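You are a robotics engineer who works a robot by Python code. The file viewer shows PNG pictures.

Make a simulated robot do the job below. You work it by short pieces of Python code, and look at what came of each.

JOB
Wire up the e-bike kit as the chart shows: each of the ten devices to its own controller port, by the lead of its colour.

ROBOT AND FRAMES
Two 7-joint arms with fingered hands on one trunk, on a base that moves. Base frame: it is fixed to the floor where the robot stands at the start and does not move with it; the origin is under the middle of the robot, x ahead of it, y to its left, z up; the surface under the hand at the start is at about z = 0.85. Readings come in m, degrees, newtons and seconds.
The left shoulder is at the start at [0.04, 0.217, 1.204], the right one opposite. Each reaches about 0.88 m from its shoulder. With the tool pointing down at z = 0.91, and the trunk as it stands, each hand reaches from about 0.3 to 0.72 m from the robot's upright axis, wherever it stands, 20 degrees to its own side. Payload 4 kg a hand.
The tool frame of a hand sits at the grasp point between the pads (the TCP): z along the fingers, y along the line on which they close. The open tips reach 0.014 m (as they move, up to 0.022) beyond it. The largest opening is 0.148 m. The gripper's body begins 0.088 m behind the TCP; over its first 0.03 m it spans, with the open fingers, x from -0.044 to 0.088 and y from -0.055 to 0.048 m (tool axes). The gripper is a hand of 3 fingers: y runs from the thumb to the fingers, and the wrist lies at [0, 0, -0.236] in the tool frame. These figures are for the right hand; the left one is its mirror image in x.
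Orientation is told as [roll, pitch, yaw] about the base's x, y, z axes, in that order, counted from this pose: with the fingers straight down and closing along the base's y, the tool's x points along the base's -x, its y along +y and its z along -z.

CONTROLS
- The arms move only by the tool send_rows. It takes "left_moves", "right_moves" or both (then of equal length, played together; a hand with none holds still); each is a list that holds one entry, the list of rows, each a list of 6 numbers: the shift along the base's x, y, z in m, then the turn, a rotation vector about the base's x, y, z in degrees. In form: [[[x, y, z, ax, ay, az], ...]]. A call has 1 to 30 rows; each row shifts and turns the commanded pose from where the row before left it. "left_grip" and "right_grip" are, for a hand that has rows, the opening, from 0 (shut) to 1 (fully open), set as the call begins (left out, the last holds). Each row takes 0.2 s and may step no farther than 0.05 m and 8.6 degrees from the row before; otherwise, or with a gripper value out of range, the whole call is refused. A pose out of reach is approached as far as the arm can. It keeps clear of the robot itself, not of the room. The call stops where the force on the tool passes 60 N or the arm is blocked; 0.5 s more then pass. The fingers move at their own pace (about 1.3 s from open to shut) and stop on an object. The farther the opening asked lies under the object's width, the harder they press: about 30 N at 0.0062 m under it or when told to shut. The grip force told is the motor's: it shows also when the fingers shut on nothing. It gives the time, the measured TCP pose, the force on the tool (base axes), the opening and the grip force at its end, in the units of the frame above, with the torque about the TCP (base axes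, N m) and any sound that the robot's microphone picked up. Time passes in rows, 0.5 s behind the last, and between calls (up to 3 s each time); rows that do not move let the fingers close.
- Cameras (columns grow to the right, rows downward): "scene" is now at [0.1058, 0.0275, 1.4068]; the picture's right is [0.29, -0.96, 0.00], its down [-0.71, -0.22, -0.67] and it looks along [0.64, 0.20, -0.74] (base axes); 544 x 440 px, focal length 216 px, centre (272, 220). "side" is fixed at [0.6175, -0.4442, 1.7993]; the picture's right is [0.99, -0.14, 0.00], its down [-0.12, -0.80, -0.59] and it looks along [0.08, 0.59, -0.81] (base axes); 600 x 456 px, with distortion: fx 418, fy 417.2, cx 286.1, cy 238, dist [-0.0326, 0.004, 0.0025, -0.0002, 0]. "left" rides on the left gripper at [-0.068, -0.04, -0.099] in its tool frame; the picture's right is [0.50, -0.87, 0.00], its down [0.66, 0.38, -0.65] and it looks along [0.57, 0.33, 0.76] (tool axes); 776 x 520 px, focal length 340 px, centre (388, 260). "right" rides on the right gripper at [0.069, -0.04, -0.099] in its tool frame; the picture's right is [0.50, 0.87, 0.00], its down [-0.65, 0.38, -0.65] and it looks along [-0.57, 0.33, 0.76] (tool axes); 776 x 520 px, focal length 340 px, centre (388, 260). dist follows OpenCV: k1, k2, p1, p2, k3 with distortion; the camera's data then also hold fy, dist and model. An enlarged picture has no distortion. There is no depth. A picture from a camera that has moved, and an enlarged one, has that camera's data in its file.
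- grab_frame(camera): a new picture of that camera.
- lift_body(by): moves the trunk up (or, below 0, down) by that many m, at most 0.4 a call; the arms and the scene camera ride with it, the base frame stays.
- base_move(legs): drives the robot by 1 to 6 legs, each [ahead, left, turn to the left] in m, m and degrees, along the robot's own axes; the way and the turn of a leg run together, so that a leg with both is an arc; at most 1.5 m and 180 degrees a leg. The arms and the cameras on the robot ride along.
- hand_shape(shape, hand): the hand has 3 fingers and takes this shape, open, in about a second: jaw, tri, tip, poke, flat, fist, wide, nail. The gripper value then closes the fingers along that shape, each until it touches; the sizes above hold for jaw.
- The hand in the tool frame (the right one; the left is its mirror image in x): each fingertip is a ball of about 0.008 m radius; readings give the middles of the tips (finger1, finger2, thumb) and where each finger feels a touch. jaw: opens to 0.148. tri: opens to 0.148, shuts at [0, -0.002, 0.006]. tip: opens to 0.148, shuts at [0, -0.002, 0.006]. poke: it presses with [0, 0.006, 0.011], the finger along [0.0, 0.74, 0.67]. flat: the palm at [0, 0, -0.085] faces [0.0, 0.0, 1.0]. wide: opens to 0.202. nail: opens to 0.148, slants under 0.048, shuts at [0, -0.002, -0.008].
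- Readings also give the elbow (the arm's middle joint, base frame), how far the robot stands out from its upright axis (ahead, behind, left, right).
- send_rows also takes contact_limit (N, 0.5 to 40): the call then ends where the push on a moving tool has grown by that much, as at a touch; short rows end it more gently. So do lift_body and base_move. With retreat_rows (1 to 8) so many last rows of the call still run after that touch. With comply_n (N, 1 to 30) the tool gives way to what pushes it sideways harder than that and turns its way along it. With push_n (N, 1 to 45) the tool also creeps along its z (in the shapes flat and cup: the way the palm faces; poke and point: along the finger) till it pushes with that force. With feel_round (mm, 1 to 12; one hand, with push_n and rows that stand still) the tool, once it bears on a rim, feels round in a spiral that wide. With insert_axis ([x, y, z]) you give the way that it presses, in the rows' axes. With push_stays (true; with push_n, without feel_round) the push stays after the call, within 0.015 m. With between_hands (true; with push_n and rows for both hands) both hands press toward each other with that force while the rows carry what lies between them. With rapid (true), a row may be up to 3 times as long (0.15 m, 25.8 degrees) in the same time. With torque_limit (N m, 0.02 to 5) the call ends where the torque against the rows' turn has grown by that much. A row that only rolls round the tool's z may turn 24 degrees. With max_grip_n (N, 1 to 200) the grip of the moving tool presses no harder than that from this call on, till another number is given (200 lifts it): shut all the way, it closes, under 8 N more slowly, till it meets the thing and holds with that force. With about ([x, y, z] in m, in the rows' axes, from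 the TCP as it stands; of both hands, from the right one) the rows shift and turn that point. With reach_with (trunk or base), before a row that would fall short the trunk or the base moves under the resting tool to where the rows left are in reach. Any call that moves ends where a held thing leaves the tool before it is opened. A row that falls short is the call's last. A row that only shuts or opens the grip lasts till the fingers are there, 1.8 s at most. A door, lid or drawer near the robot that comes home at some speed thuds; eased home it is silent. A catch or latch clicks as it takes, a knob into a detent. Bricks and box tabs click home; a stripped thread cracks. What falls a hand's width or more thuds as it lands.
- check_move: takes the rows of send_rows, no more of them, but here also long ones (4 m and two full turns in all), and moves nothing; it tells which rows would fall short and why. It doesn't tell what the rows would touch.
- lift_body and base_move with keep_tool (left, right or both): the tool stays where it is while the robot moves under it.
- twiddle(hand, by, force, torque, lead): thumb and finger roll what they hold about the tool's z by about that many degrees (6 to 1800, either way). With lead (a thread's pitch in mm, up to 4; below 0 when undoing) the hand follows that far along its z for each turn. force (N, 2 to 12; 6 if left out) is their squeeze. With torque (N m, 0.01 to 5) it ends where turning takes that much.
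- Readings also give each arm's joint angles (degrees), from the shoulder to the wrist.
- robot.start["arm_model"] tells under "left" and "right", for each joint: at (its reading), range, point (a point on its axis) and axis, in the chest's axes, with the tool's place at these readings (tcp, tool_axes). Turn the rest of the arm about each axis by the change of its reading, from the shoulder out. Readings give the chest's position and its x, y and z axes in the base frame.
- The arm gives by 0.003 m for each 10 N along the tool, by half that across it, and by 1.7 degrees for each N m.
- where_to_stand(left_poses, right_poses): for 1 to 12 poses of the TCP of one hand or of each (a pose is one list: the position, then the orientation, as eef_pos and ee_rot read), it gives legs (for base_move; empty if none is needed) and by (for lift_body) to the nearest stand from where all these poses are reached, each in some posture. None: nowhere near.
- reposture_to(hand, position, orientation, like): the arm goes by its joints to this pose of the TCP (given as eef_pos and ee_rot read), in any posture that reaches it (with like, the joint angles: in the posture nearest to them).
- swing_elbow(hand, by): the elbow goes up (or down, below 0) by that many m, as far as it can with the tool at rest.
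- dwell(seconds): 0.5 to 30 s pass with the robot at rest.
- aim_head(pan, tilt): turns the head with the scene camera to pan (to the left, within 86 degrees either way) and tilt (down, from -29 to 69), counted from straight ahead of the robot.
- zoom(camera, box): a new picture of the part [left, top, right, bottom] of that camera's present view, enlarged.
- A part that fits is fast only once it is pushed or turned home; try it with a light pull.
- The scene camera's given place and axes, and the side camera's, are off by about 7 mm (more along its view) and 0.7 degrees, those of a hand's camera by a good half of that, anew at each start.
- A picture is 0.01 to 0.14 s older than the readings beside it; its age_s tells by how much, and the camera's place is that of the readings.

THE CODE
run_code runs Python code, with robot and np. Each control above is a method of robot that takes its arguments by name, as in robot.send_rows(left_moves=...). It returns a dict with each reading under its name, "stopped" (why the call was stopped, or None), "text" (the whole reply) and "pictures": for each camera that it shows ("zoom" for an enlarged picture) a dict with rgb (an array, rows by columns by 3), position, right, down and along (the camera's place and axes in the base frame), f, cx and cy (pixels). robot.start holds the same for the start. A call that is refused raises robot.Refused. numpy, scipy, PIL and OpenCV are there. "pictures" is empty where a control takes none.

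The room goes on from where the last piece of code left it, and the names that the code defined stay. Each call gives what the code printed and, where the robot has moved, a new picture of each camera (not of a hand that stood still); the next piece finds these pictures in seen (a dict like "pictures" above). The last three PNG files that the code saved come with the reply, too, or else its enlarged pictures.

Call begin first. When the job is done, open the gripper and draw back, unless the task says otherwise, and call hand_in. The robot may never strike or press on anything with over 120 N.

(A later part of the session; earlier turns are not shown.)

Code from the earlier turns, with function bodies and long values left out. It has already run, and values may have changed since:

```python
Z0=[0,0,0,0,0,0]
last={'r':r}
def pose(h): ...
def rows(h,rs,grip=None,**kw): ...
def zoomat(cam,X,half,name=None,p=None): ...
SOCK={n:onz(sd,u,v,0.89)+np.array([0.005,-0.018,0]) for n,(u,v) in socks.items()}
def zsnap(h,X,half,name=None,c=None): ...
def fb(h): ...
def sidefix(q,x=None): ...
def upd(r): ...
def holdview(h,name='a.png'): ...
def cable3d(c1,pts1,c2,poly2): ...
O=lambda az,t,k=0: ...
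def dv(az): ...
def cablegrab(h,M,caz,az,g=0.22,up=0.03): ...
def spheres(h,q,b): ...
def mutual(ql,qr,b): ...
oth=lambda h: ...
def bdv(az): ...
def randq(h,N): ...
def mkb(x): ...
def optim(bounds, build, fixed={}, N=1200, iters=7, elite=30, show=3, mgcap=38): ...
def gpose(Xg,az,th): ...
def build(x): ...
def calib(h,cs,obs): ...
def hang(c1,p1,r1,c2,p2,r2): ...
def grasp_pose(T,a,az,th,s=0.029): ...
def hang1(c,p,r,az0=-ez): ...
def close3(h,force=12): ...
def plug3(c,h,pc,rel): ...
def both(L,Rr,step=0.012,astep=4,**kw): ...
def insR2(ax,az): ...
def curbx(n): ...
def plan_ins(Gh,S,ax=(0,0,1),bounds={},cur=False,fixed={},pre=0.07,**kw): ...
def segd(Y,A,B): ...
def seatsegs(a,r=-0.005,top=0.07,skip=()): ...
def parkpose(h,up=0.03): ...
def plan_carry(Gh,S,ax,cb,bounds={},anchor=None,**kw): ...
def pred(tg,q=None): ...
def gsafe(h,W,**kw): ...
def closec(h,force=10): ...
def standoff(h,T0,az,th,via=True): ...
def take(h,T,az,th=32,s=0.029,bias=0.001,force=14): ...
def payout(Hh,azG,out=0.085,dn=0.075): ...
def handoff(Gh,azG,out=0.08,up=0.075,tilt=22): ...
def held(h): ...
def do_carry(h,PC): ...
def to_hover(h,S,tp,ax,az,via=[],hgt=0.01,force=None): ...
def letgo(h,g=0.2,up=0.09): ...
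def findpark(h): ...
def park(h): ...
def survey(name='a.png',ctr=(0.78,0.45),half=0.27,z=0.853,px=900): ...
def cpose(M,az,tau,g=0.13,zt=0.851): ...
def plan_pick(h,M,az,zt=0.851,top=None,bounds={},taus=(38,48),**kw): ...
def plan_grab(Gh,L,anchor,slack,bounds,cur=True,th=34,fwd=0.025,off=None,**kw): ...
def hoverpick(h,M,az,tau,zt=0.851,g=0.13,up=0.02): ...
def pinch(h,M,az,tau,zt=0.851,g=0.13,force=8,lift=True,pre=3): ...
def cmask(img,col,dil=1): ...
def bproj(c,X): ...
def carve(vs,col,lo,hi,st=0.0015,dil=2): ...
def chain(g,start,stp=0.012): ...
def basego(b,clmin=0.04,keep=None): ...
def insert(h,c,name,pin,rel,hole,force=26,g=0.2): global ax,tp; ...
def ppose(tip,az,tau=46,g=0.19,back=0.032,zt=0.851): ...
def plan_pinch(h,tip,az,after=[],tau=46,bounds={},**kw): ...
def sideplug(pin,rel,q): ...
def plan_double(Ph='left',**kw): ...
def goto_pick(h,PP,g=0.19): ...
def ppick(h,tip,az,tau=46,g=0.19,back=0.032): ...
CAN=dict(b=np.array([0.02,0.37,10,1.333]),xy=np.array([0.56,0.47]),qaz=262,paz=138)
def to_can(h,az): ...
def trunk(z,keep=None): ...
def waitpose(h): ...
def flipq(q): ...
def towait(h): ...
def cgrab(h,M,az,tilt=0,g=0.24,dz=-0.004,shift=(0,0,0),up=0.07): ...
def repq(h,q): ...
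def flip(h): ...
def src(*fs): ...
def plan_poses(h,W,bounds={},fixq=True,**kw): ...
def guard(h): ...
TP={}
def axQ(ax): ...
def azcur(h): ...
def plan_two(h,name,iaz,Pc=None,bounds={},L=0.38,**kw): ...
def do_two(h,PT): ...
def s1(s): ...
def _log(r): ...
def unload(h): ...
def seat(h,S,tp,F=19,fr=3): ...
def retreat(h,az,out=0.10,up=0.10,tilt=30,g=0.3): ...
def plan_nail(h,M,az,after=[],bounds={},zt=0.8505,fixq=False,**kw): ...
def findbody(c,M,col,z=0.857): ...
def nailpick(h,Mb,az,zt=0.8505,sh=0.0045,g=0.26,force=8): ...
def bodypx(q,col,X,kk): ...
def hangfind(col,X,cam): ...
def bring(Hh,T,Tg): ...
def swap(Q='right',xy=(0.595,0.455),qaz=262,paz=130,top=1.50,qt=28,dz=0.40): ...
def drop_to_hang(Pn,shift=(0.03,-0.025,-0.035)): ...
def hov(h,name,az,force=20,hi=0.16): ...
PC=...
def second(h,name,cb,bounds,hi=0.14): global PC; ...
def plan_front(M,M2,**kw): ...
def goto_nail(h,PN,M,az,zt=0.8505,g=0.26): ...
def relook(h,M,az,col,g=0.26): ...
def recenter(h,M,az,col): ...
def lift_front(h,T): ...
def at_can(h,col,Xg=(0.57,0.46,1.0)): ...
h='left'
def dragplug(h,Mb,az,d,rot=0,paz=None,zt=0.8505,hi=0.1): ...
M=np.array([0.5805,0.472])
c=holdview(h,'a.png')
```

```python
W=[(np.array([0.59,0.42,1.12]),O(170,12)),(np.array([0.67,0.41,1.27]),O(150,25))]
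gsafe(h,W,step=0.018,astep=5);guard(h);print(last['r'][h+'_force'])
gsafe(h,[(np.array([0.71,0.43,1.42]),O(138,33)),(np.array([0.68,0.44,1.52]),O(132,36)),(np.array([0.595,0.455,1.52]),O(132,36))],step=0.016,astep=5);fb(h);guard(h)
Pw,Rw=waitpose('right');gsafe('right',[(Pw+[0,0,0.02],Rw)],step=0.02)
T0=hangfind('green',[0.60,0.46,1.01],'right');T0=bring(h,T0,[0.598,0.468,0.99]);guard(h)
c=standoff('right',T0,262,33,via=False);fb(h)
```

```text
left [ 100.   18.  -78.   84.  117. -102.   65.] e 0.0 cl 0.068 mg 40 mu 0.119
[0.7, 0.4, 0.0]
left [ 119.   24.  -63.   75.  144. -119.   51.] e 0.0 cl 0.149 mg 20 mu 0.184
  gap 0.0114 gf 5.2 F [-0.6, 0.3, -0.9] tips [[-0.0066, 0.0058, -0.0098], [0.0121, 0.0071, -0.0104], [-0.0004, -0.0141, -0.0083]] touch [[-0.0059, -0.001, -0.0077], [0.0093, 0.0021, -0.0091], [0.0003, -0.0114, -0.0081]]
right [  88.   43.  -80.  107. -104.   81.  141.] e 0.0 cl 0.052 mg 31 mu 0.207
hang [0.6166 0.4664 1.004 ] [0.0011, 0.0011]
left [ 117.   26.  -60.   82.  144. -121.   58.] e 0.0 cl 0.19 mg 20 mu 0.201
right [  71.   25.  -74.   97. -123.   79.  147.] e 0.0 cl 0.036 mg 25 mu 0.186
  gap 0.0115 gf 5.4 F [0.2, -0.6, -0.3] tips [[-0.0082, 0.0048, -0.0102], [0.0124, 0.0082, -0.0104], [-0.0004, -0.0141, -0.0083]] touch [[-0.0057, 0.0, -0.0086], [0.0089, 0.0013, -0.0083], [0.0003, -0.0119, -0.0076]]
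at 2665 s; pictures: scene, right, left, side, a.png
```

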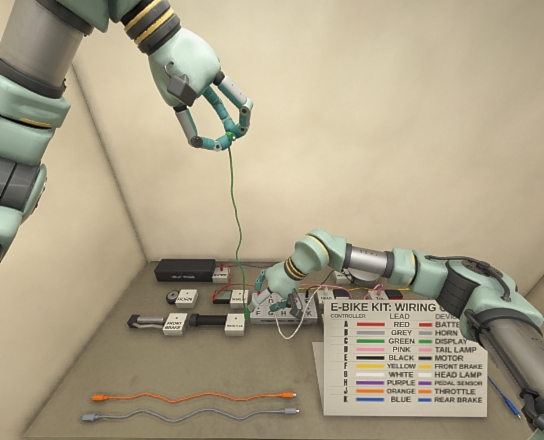

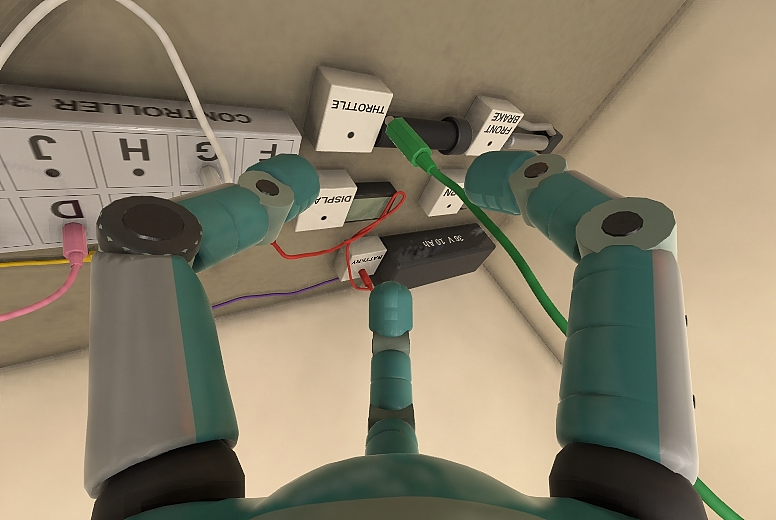

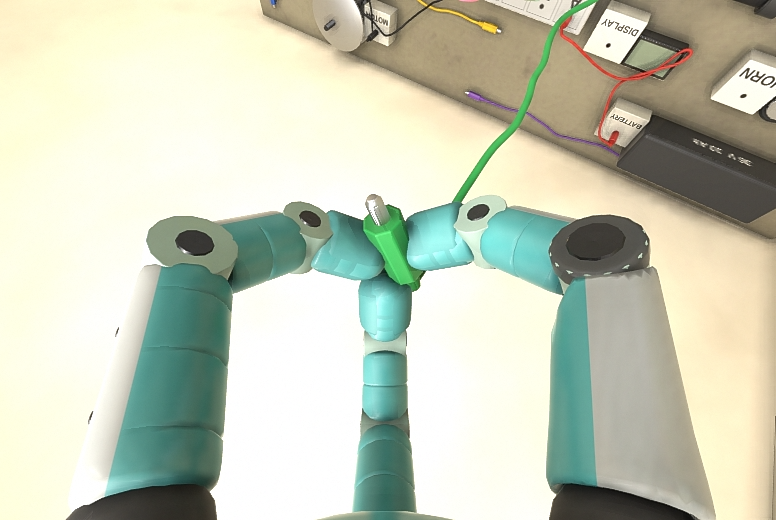

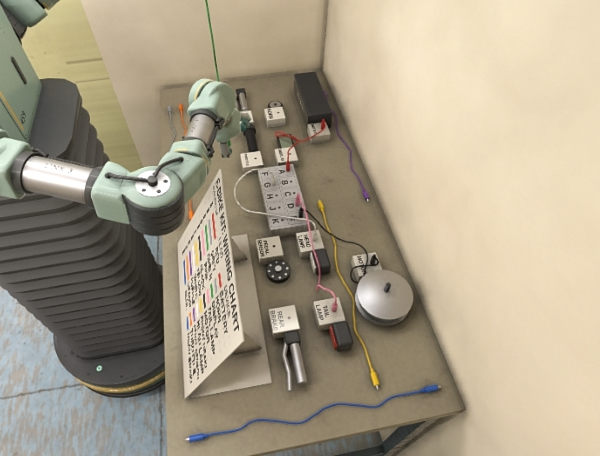

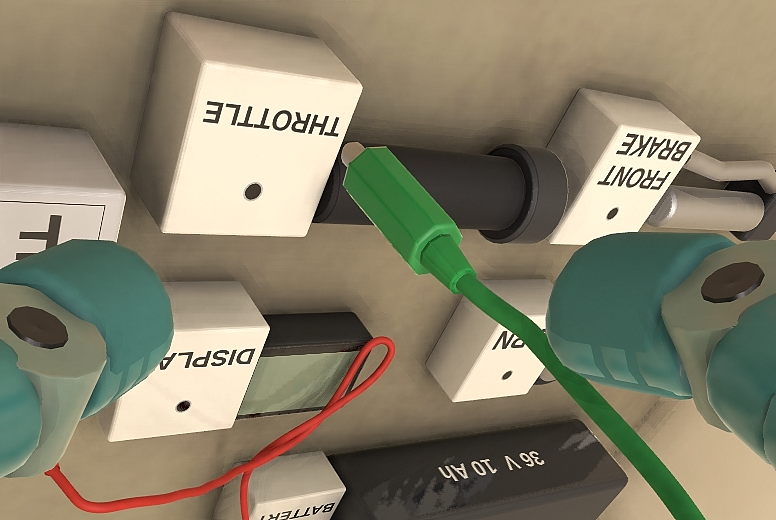

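```python
T,a=hang1(c,(352,153),(463,281));print(T-T0)
c=take('right',T,262,33,s=0.028);guard('right')
r=swap(dz=0.39)
if not r['stopped']:
    drop_to_hang('left');cR=holdview('right','c.png')
    T0=hangfind('green',[0.60,0.44,1.02],'left')
    c=standoff('left',T0,138,33,via=False)
```

```text
1view [0.5885 0.4687 0.9864] [ 0.0121 -0.007  -0.9999]
[-0.0095  0.0007 -0.0036]
right [  66.   18.  -76.   91. -128.   75.  148.] e 0.0 cl 0.043 mg 21 mu 0.204
  gap 0.0174 gf 13.9 F [0.6, 0.2, -0.1] tips [[0.0107, 0.0048, 0.0038], [-0.0104, 0.006, 0.0037], [-0.0002, -0.0131, 0.0039]] touch [[0.0063, 0.0027, 0.0034], [-0.0062, 0.0033, 0.0035], [0.0004, -0.0085, 0.005]]
swap cl,mg,mu [ 0.057 22.269  0.168]
  gap 0.0099 gf 7.8 F [0.2, -0.5, 0.2] tips [[-0.0062, 0.0059, -0.0097], [0.0103, 0.0086, -0.0101], [0.0002, -0.013, -0.0084]] touch [[-0.0053, 0.0012, -0.0095], [0.0077, 0.0025, -0.0073], [0.0006, -0.0103, -0.0077]]
  gap 0.0167 gf 14.2 F [0.1, 0.4, -2.0] tips [[0.0107, 0.0048, 0.0038], [-0.0107, 0.0053, 0.0034], [-0.0002, -0.0131, 0.0039]] touch [[0.0058, 0.0025, 0.0033], [-0.0048, 0.0025, 0.0029], [0.0004, -0.0077, 0.0047]]
  gap 0.0511 gf 0.1 F [0.3, 0.1, 0.3] tips [[-0.03, 0.0175, -0.0049], [0.0295, 0.0169, -0.0046], [0.0002, -0.0334, -0.0059]] touch None
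right [124.  11. -88.  52. -89. 112. 116.] e 0.0 cl 0.128 mg 32 mu 0.189
hang [0.5964 0.4446 1.0191] [0.0028, 0.0028]
left [  50.   31.  -43.  123.   95. -116.   60.] e 0.0 cl 0.111 mg 21 mu 0.175
at 2718 s; pictures: scene, right, left, side, c.png, a.png
```

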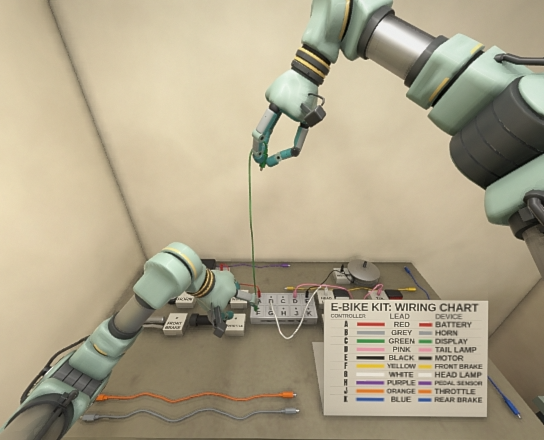

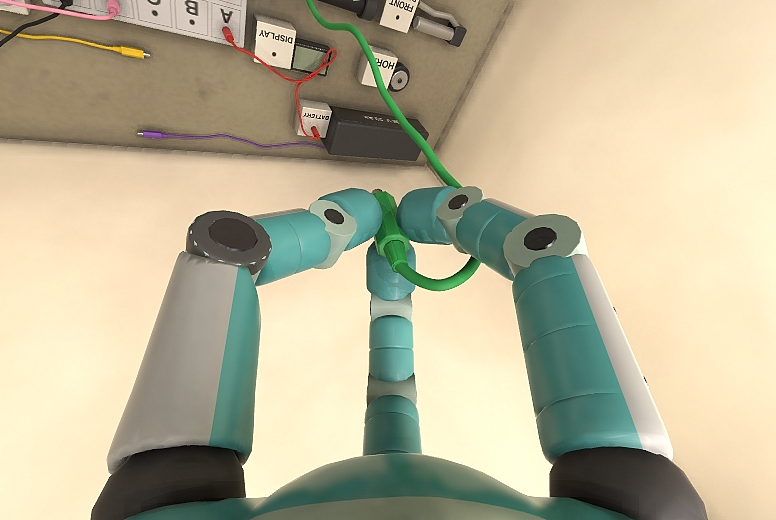

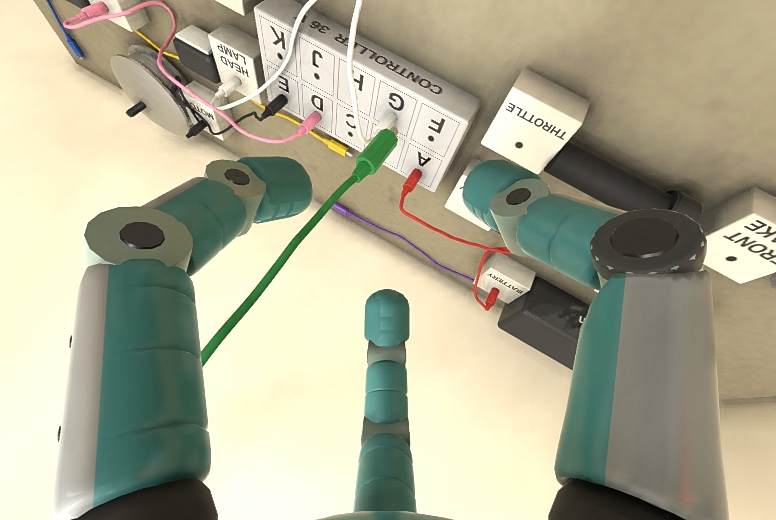

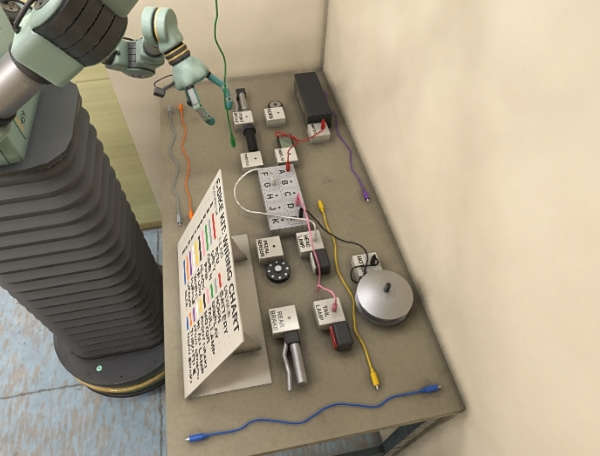

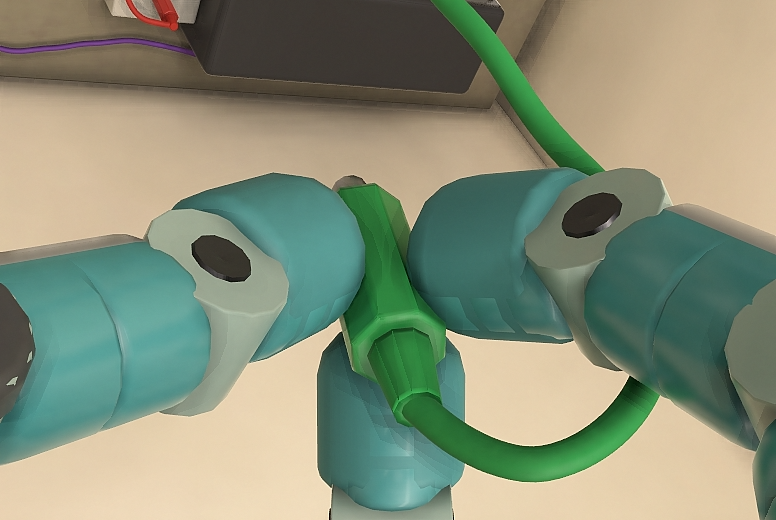

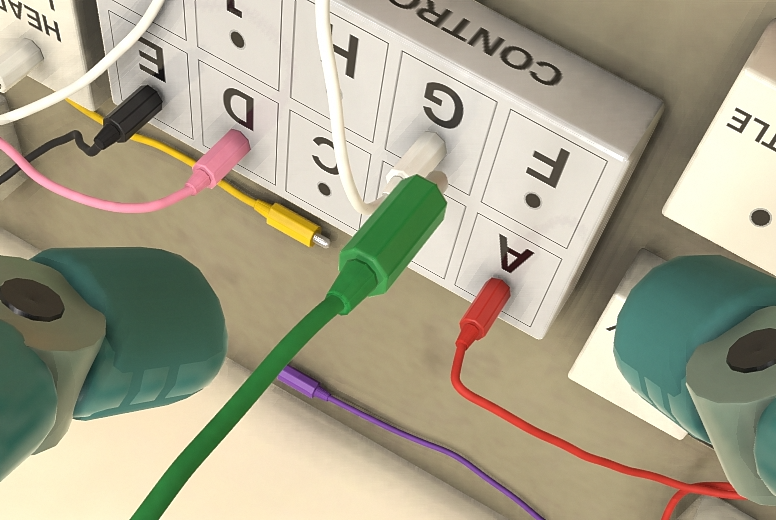

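```python
TP['right']=plug3(cR,'right',(350,190),(416,408))
X=np.array([0.77,0.53,0.92]);qs=sidefix(zoomat('side',X,45,'b.png'));cR2=zsnap('right',X,90,'c.png')
T,a=hang1(c,(437,181),(339,303));print(T-T0)
c=take('left',T,138,33,s=0.028);guard('left');guard('right')
```

```text
tp [ 0.0001 -0.0069  0.0328] ax [-0.0308 -0.201   0.9791] theta 11.7 grip from tip 0.0296 [0.  0.8 0.8 0.2]
1view [0.6067 0.4388 1.004 ] [ 0.0017  0.0058 -1.    ]
[ 0.0103 -0.0058 -0.0151]
left [  45.   23.  -45.  109.   80. -107.   46.] e 0.0 cl 0.097 mg 28 mu 0.179
  gap 0.0145 gf 14.5 F [-0.5, 0.9, -0.4] tips [[-0.0098, 0.0058, 0.0038], [0.0106, 0.006, 0.0039], [-0.0002, -0.0118, 0.0032]] touch [[-0.0055, 0.0035, 0.004], [0.0065, 0.0031, 0.0042], [-0.0002, -0.0064, 0.0056]]
at 2734 s; pictures: scene, left, side, b.png, c.png, a.png
```

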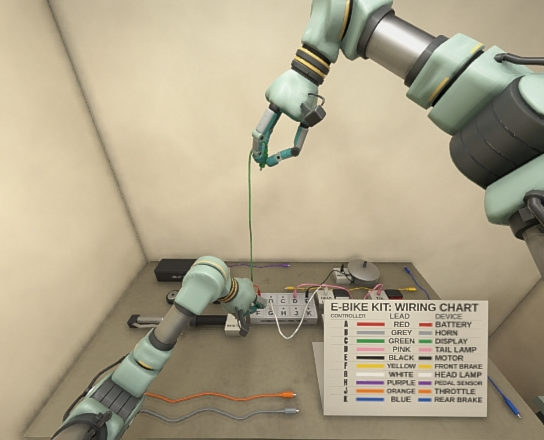

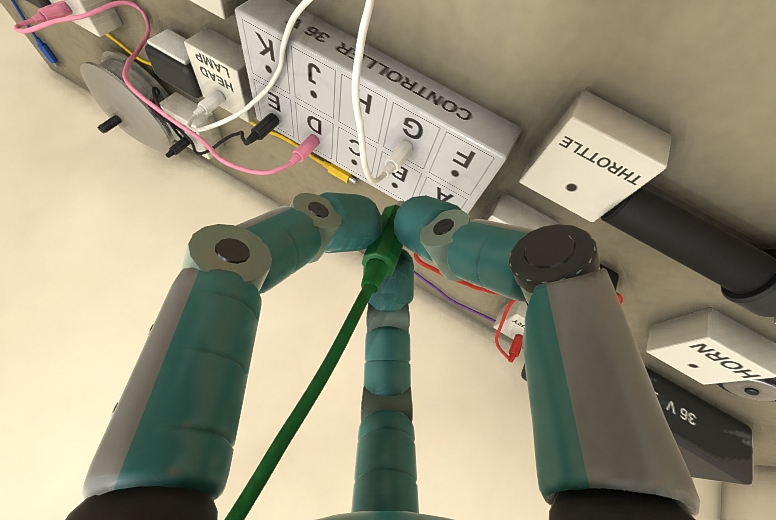

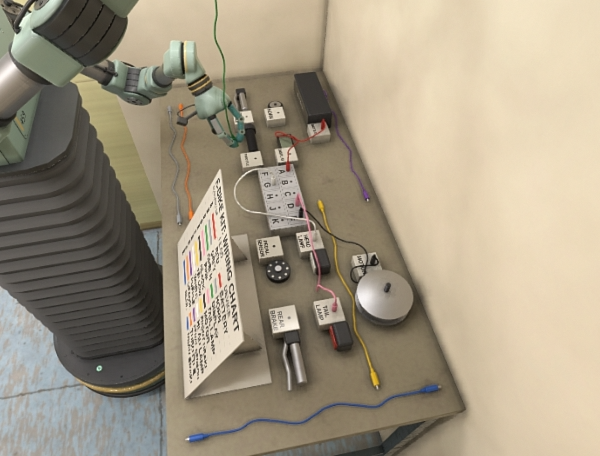

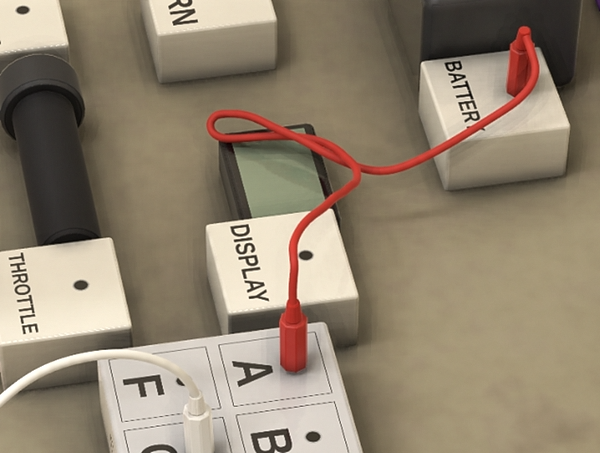

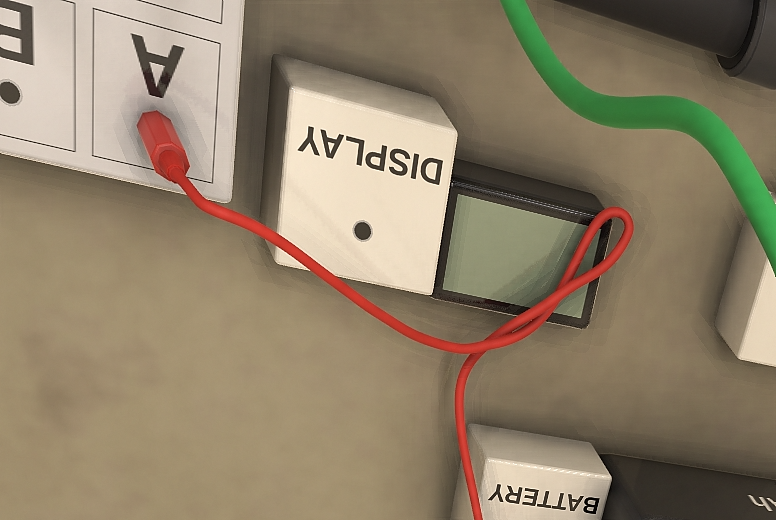

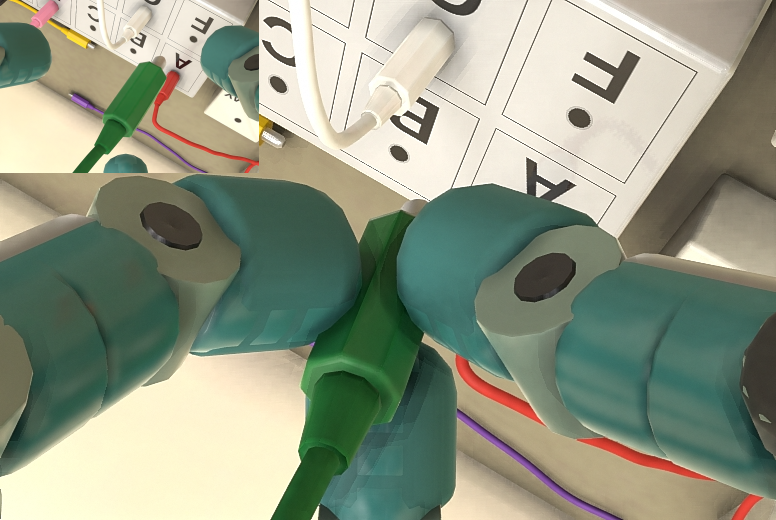

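```python
tp_,ax_=plug3(c,'left',(415,214),(323,458))
Xr=cable3d(cR2,[(200,200),(260,230),(320,272),(380,315),(440,345),(490,345)],qs,[(292,300),(293,260),(297,230),(320,208),(345,188),(357,175),(345,158)])
def retake(h,dz):
    P,R=pose(h)
    for g in [0.12,0.2,0.34]: rows(h,[Z0]*2,grip=g)
    gsafe(h,[(P+[0,0,dz],R)],step=0.003);upd(robot.dwell(seconds=1.0));close3(h,14);return holdview(h,'a.png')
s_=(tp_-np.array([0,0,0.0045]))@ax_;c=retake('left',0.0295-s_)
```

```text
tp [ 0.0002 -0.0059  0.0288] ax [ 0.0281 -0.2681  0.963 ] theta 15.6 grip from tip 0.0249 [ 0.  -1.1  1.   0.3]
(200, 200) [0.756  0.4552 0.947 ] [0.0, 0.0]
(260, 230) [0.7607 0.4754 0.947 ] [0.0, 0.0]
(320, 272) [0.7735 0.5002 0.9368] [0.0001, 0.0001]
(380, 315) [0.79   0.5292 0.9215] [0.0, 0.0]
(440, 345) [0.8042 0.5617 0.9021] [0.0, 0.0]
(490, 345) [0.8103 0.5932 0.8742] [0.0004, 0.0004]
left [  43.   20.  -40.  110.   81. -113.   46.] e 0.0 cl 0.082 mg 34 mu 0.184
  gap 0.0171 gf 14.0 F [0.0, -0.4, 0.0] tips [[-0.0097, 0.0051, 0.0038], [0.0114, 0.0063, 0.0053], [0.0002, -0.0122, 0.0051]] touch [[-0.0055, 0.003, 0.003], [0.0061, 0.0044, 0.0032], [0.0003, -0.007, 0.0044]]
at 2749 s; pictures: scene, left, side, a.png
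```

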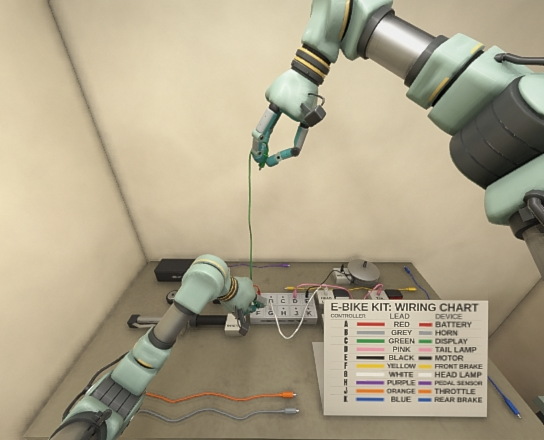

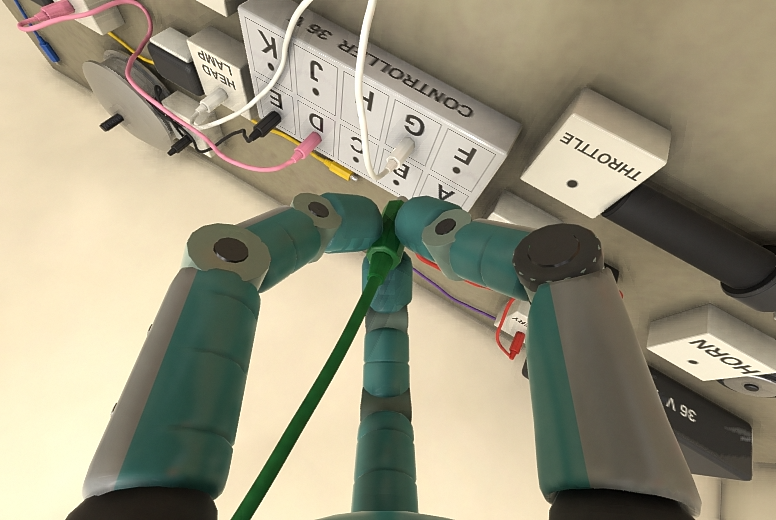

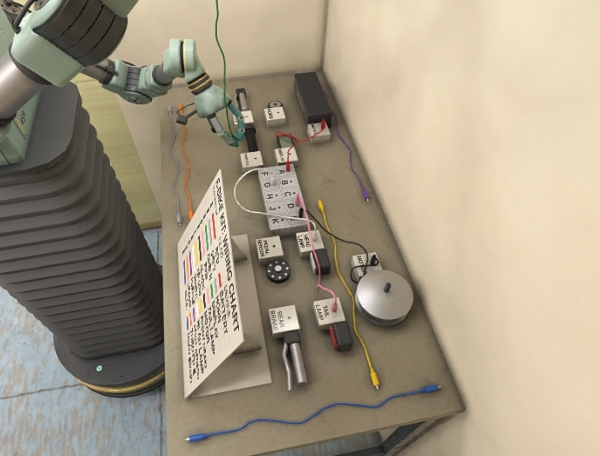

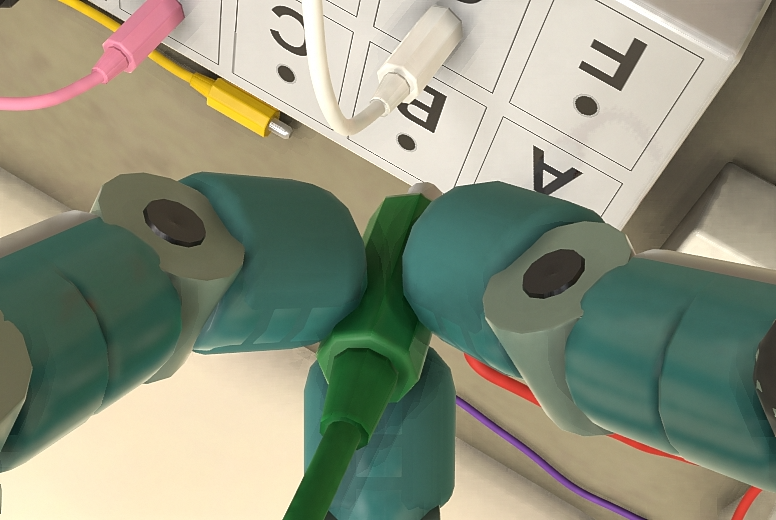

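```python
TP['left']=plug3(c,'left',(425,197),(343,431))
PT=plan_two('left','display',(140,170),Pc=(0.67,0.50,1.09),bounds=dict(ox=(0.66,0.82),oy=(0.22,0.45),oz=(1.16,1.3),bh=(-35,10),by=(0.3,0.55)))
do_two('left',PT);c=hov('left','display',PT['x']['iaz']);fb('right')
```

```text
tp [ 0.0007 -0.0069  0.0324] ax [ 0.0271 -0.2503  0.9678] theta 14.6 grip from tip 0.0297 [-0.  -0.6  0.6  0.2]
score 46.9 mg 42 cl 0.063 mu 0.095 err 0.0000 b [ 0.075  0.367 -2.254  1.161] {'bx': 0.0, 'by': 0.37, 'bh': -2.25, 'bz': 1.16, 'iaz': 160.21, 'ox': 0.69, 'oy': 0.33, 'oz': 1.18, 'od': 1.38, 'ot': 55.45}
   left [  57.   21.  -42.   94.   92. -122.   55.] [  77.   22.  -66.   57.  100. -101.   45.]
   right [100.  29. -77.  79. -91.  86. 128.] [ 97.  26. -73.  65. -78.  83. 111.]
base path tr 0.075 40
base [ 0.0687  0.3681 -2.5     1.3363] None
trunk [0.0749, 0.3664, 1.1622] None
[  80.1   28.4  -43.8   95.   123.5 -141.4   79.1] [ 95.1  25.1 -68.9  65.1 -82.1  85.5 111.1] [array([0.1915]), array([0.0642])]
left [  80.   22.  -68.   56.  103. -103.   45.] e 0.0 cl 0.118 mg 39 mu 0.114
left t 2784.1 pos [0.7739, 0.5277, 0.9274] rot [14.9, -1.8, -109.9] F [-0.1, 0.6, -0.1] gap 0.0153 gf 19.6 stop None
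  gap 0.0153 gf 19.6 F [-0.1, 0.6, -0.1] tips [[-0.0091, 0.0038, 0.0037], [0.0103, 0.0071, 0.0032], [0.0003, -0.011, 0.0042]] touch [[-0.0057, 0.0031, 0.0034], [0.0066, 0.0045, 0.003], [0.0013, -0.0061, 0.0052]]
hole [415.5506 190.5876] pin [389.2 244.8] rel [307.7664 477.1838]
  gap 0.0166 gf 13.9 F [0.4, 0.1, -0.4] tips [[0.009, 0.0059, 0.0033], [-0.009, 0.0055, 0.0031], [-0.0002, -0.0131, 0.0039]] touch [[0.0051, 0.0035, 0.0031], [-0.0051, 0.0028, 0.0043], [-0.0006, -0.0078, 0.0041]]
at 2784 s; pictures: scene, right, left, side, a.png
```

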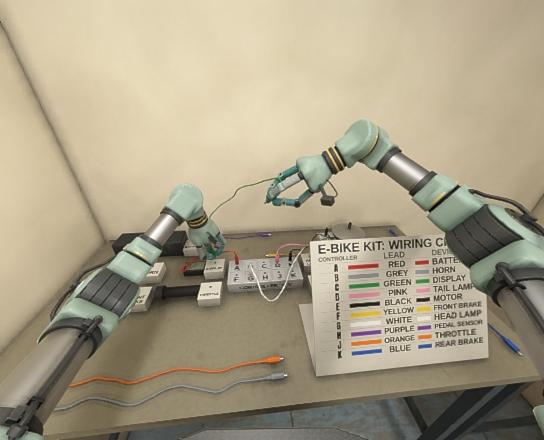

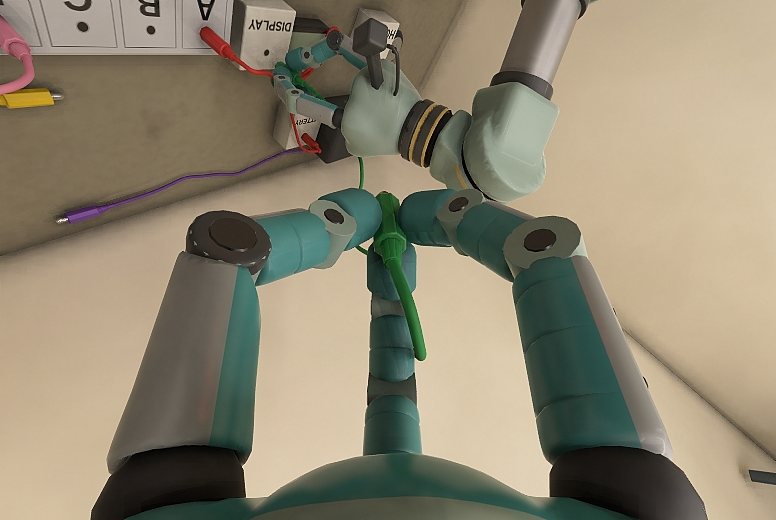

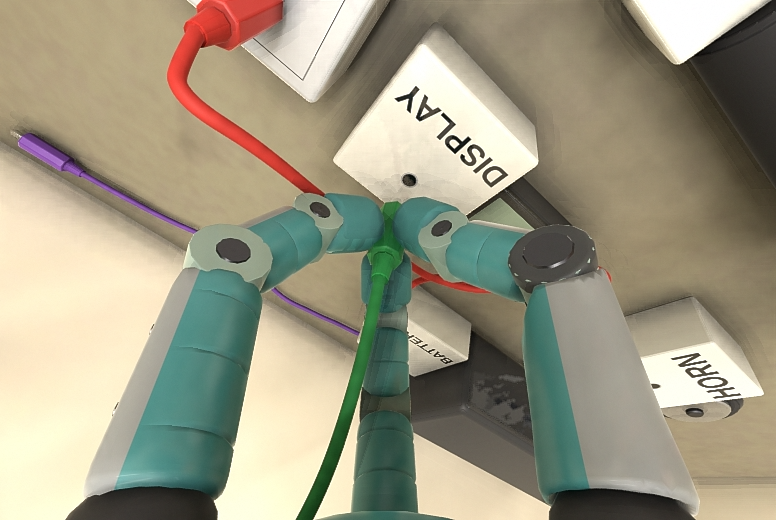

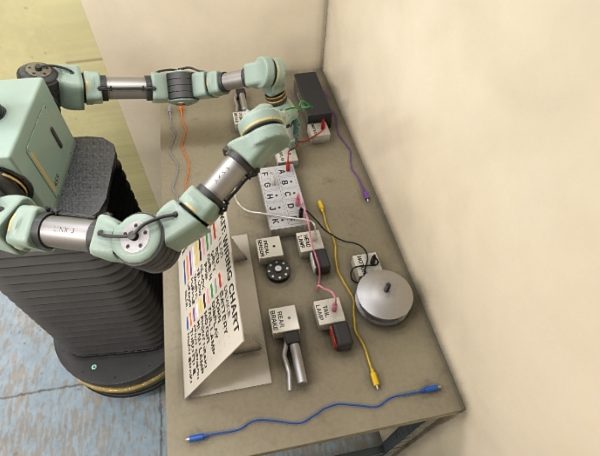

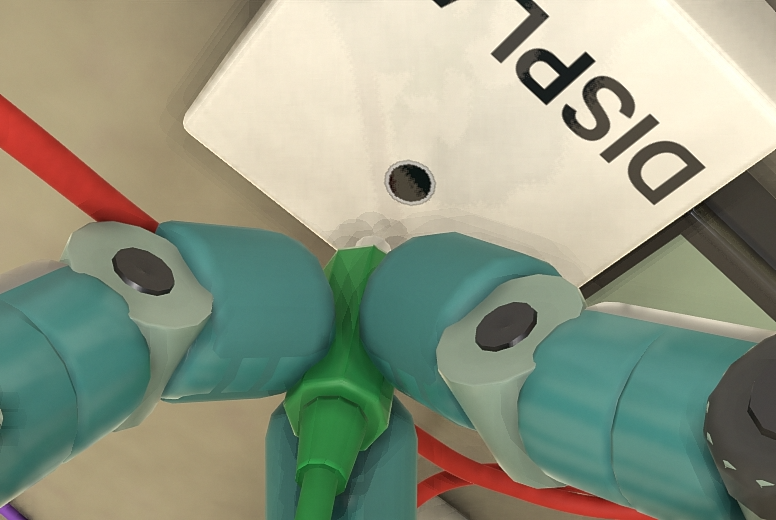

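```python
ok=insert('left',c,'display',(373,252),(321,478),(410,182));fb('right')
if ok: retreat('left',150,0.12,0.12)
```

```text
tp [ 0.001  -0.0037  0.0333] ax [ 0.0208 -0.155   0.9877] theta 9.0 grip from tip 0.0298 [ 0.  -0.5  0.6  0.1]
hole px [410 182] vs map [-0.0005 -0.0016  0.    ] tip-hole [0.0054 0.0006 0.0099] tilt [ 2.6  5.3 -0. ]
stop stopped in row 12 (left hand): the force on the tool changed by as muc tip rel [-0.001  -0.0021 -0.0047] F [0.84, 0.97, -0.5]
  gap 0.0159 gf 26.5 F [0.8, 1.2, -0.4] tips [[-0.0096, 0.0049, 0.0027], [0.0104, 0.007, 0.0026], [0.0003, -0.011, 0.0042]] touch [[-0.0048, 0.0034, 0.0029], [0.0064, 0.0036, 0.0035], [-0.0001, -0.0058, 0.004]]
   HEARD snap
push 19 tip rel [-0.0005 -0.002  -0.0132] [-0.7, 3.1, 16.9]
  gap 0.0161 gf 26.3 F [1.9, 2.4, 2.2] tips [[-0.0096, 0.0049, 0.0027], [0.0104, 0.007, 0.0026], [0.0007, -0.0109, 0.0028]] touch [[-0.0052, 0.0029, 0.0031], [0.0063, 0.0041, 0.0027], [-0.0002, -0.0057, 0.0045]]
left t 2800.5 pos [0.7705, 0.5268, 0.9933] rot [8.6, -1.3, -109.7] F [-0.8, 0.3, 1.0] gap 0.0281 gf 0.0 stop None
display SEATED
  gap 0.0166 gf 14.5 F [0.0, -0.4, 0.1] tips [[0.009, 0.0059, 0.0033], [-0.009, 0.0055, 0.0031], [-0.0002, -0.0131, 0.0039]] touch [[0.0041, 0.0036, 0.0032], [-0.0052, 0.003, 0.0039], [0.0, -0.0082, 0.0042]]
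left [  94.   49.  -66.   97.  119. -107.   55.] e 0.0 cl 0.118 mg 33 mu 0.133
left t 2808.8 pos [0.6653, 0.5874, 1.115] rot [29.9, 0.2, -120.2] F [-0.3, -0.3, 0.3] gap 0.0431 gf 0.1 stop None
at 2809 s; pictures: scene, left, side
```

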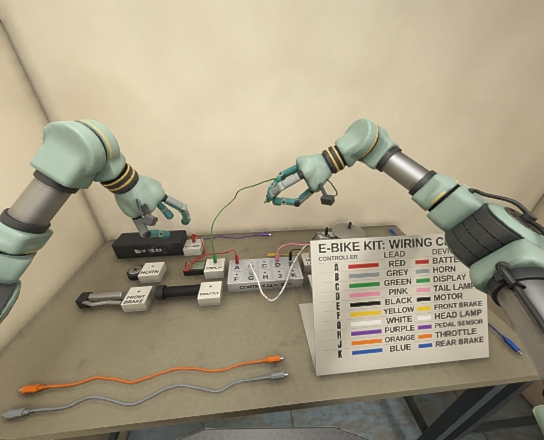

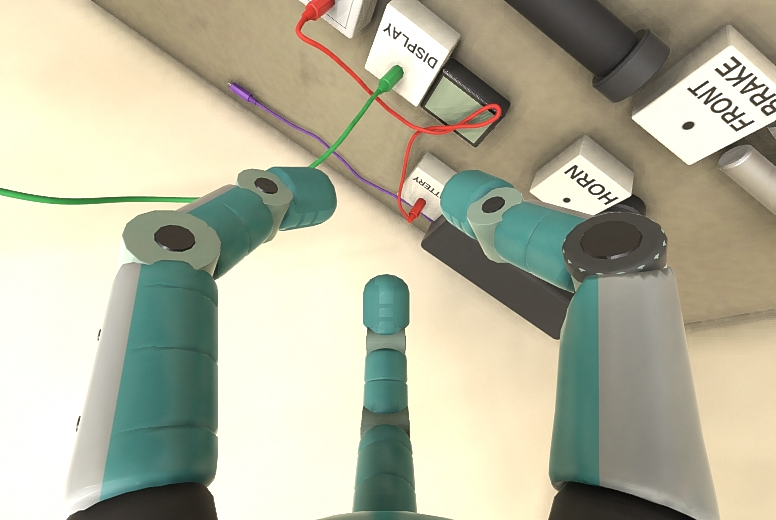

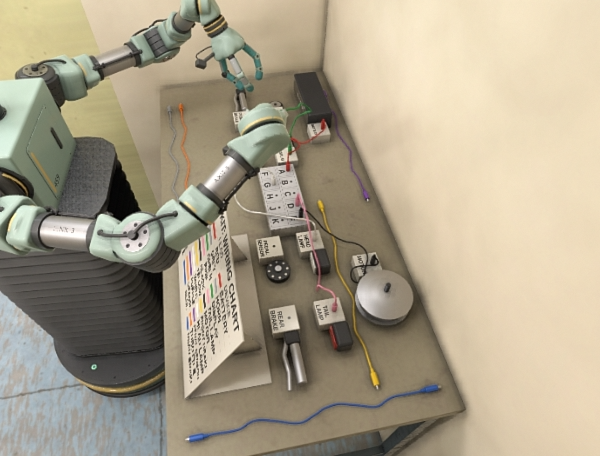

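```python
def second(h,name,cb,bounds,hi=0.14,az=None,mv=True):
    global PC
    o=oth(h);P,R=pose(o);s=1 if o=='left' else -1
    if mv: gsafe(o,[(P+[-0.04,0.06*s,0.04],R)],step=0.02)
    trunk(1.333,h);park(o)
    if az is not None:
        d=(az-azcur(h)+180)%360-180;bounds=dict(bounds,d1=(d-4,d+4),d2=(-3,3))
    PC=plan_carry(h,np.array(SOCK[name]),TP[h][1],cb,bounds);do_carry(h,PC);guard(h)
    return hov(h,name,PC['az'],hi=hi)
c=second('right','C',((0.74,0.82),(0.30,0.38),(1.10,1.2)),dict(bh=(5,40),by=(0.3,0.5)),az=232,mv=False)
```

```text
trunk [0.0769, 0.3661, 1.331] None
transit score 0.053 [[148.0, 30.0, -125.0, 113.0, 142.0, -76.0, 50.0]]
score 39.3 mg 32 cl 0.054 mu 1.000 err 0.0000 b [ 0.043  0.497 38.627  1.333] {'bx': 0.03, 'by': 0.5, 'bh': 38.63, 'bz': 1.33, 'cx': 0.75, 'cy': 0.33, 'cz': 1.17, 'ct': 24.01, 'd1': -26.97, 'd2': 3.0}
   right [  95.   14.  -91.   60. -100.   85.  128.] [  61.   70.  -87.   70. -101.   63.  139.]
az0 262.90900128736405 az 238.94030466100858
right [  95.   11.  -91.   54. -103.   83.  140.] e 0.0 cl 0.079 mg 32 mu 0.177
base path tr -0.011 32
Traceback (most recent call last):
  File "code277", line 10, in <module>
    c=second('right','C',((0.74,0.82),(0.30,0.38),(1.10,1.2)),dict(bh=(5,40),by=(0.3,0.5)),az=232,mv=False)
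  File "code277", line 8, in second
    PC=plan_carry(h,np.array(SOCK[name]),TP[h][1],cb,bounds);do_carry(h,PC);guard(h)
                                                             ~~~~~~~~^^^^^^
  File "code160", line 6, in do_carry
    basego(st[-1]['b'],keep=h);trunk(st[-1]['b'][3],h);print(curq(h),st[5]['q'+h].round(0),qclear(h,curq(h)[None])[0])
    ~~~~~~^^^^^^^^^^^^^^^^^^^^
  File "code178", line 19, in basego
    if best[2]<clmin: raise Exception('base path not clear')
                      ^^^^^^^^^^^^^^^^^^^^^^^^^^^^^^^^^^^^^^
Exception: base path not clear
at 2821 s; pictures: scene, right, left, side
```

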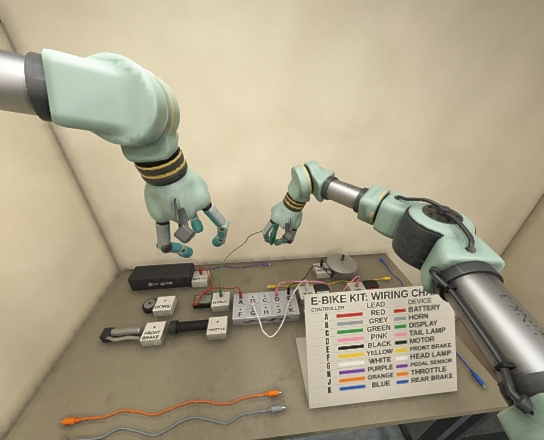

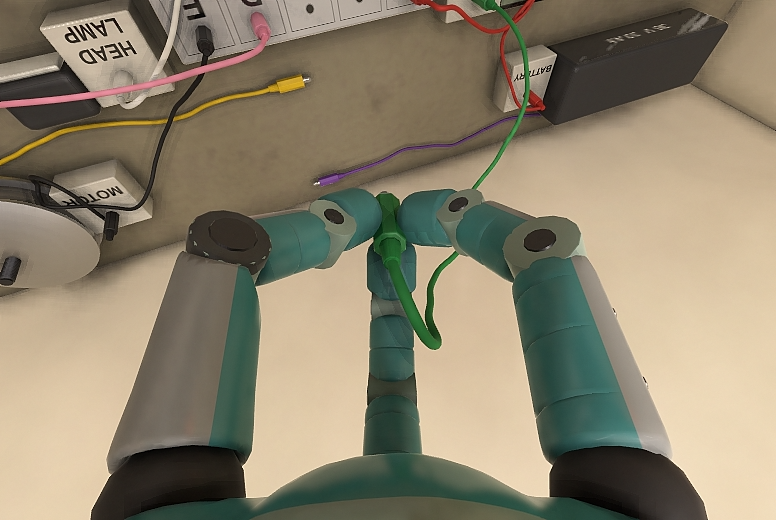

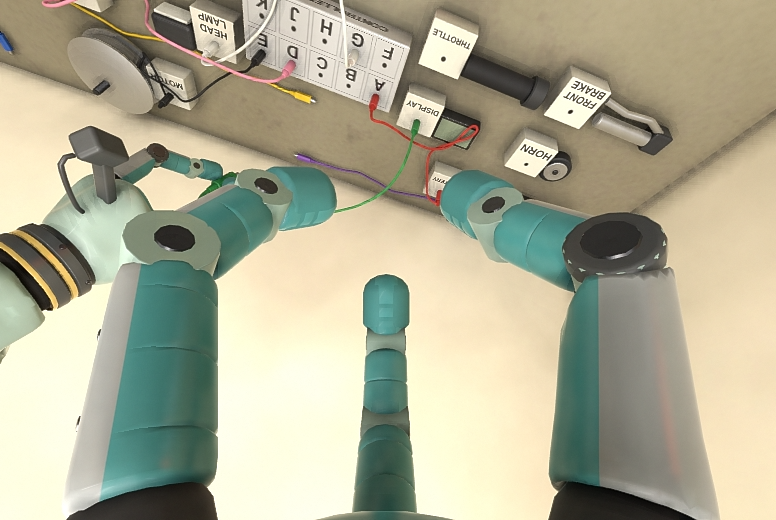

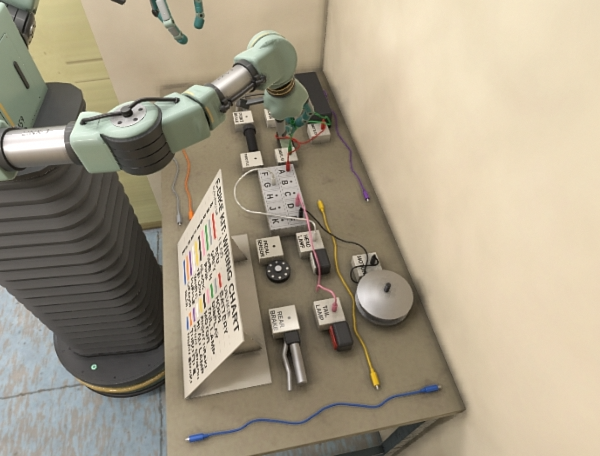

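```python
h='right'
PC=plan_carry(h,np.array(SOCK['C']),TP[h][1],((0.74,0.78),(0.31,0.36),(1.12,1.18)),dict(bh=(5,31),by=(0.3,0.425),d1=(-3,3),d2=(-3,3)))
do_carry(h,PC);guard(h);c=hov(h,'C',PC['az'],hi=0.14)
```

```text
score 32.0 mg 27 cl 0.037 mu 1.000 err 0.0000 b [ 0.051  0.425 30.911  1.333] {'bx': 0.02, 'by': 0.42, 'bh': 30.91, 'bz': 1.33, 'cx': 0.77, 'cy': 0.34, 'cz': 1.18, 'ct': 28.59, 'd1': 3.0, 'd2': 2.99}
   right [  93.   12.  -87.   54. -103.   80.  138.] [  66.   51.  -85.   64. -112.   71.  140.]
az0 235.89999999999998 az 241.89082657458346
right [  94.    9.  -88.   47. -101.   81.  131.] e 0.0 cl 0.127 mg 32 mu 0.188
base path tr 0.062 27
base [ 0.0518  0.4235 31.3     1.3319] None
[  94.7   69.7  -86.3   87.4 -107.8   83.1  145.3] [  92.   70.  -84.   87. -108.   83.  145.] [0.1412]
right [  67.   53.  -82.   68. -115.   76.  141.] e 0.0 cl 0.049 mg 28 mu 0.401
right t 2842.3 pos [0.7605, 0.3564, 0.936] rot [11.6, 1.7, -27.8] F [-0.1, -0.1, -0.3] gap 0.016 gf 20.2 stop None
  gap 0.016 gf 20.2 F [-0.1, -0.1, -0.3] tips [[0.009, 0.0059, 0.0033], [-0.0092, 0.0042, 0.0032], [-0.0002, -0.0131, 0.0039]] touch [[0.0052, 0.0026, 0.0028], [-0.0046, 0.003, 0.0029], [0.0005, -0.0084, 0.0037]]
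hole [368.512  196.2786] pin [379.9 252.7] rel [445.443  469.1904]
at 2842 s; pictures: scene, right, left, side, a.png
```

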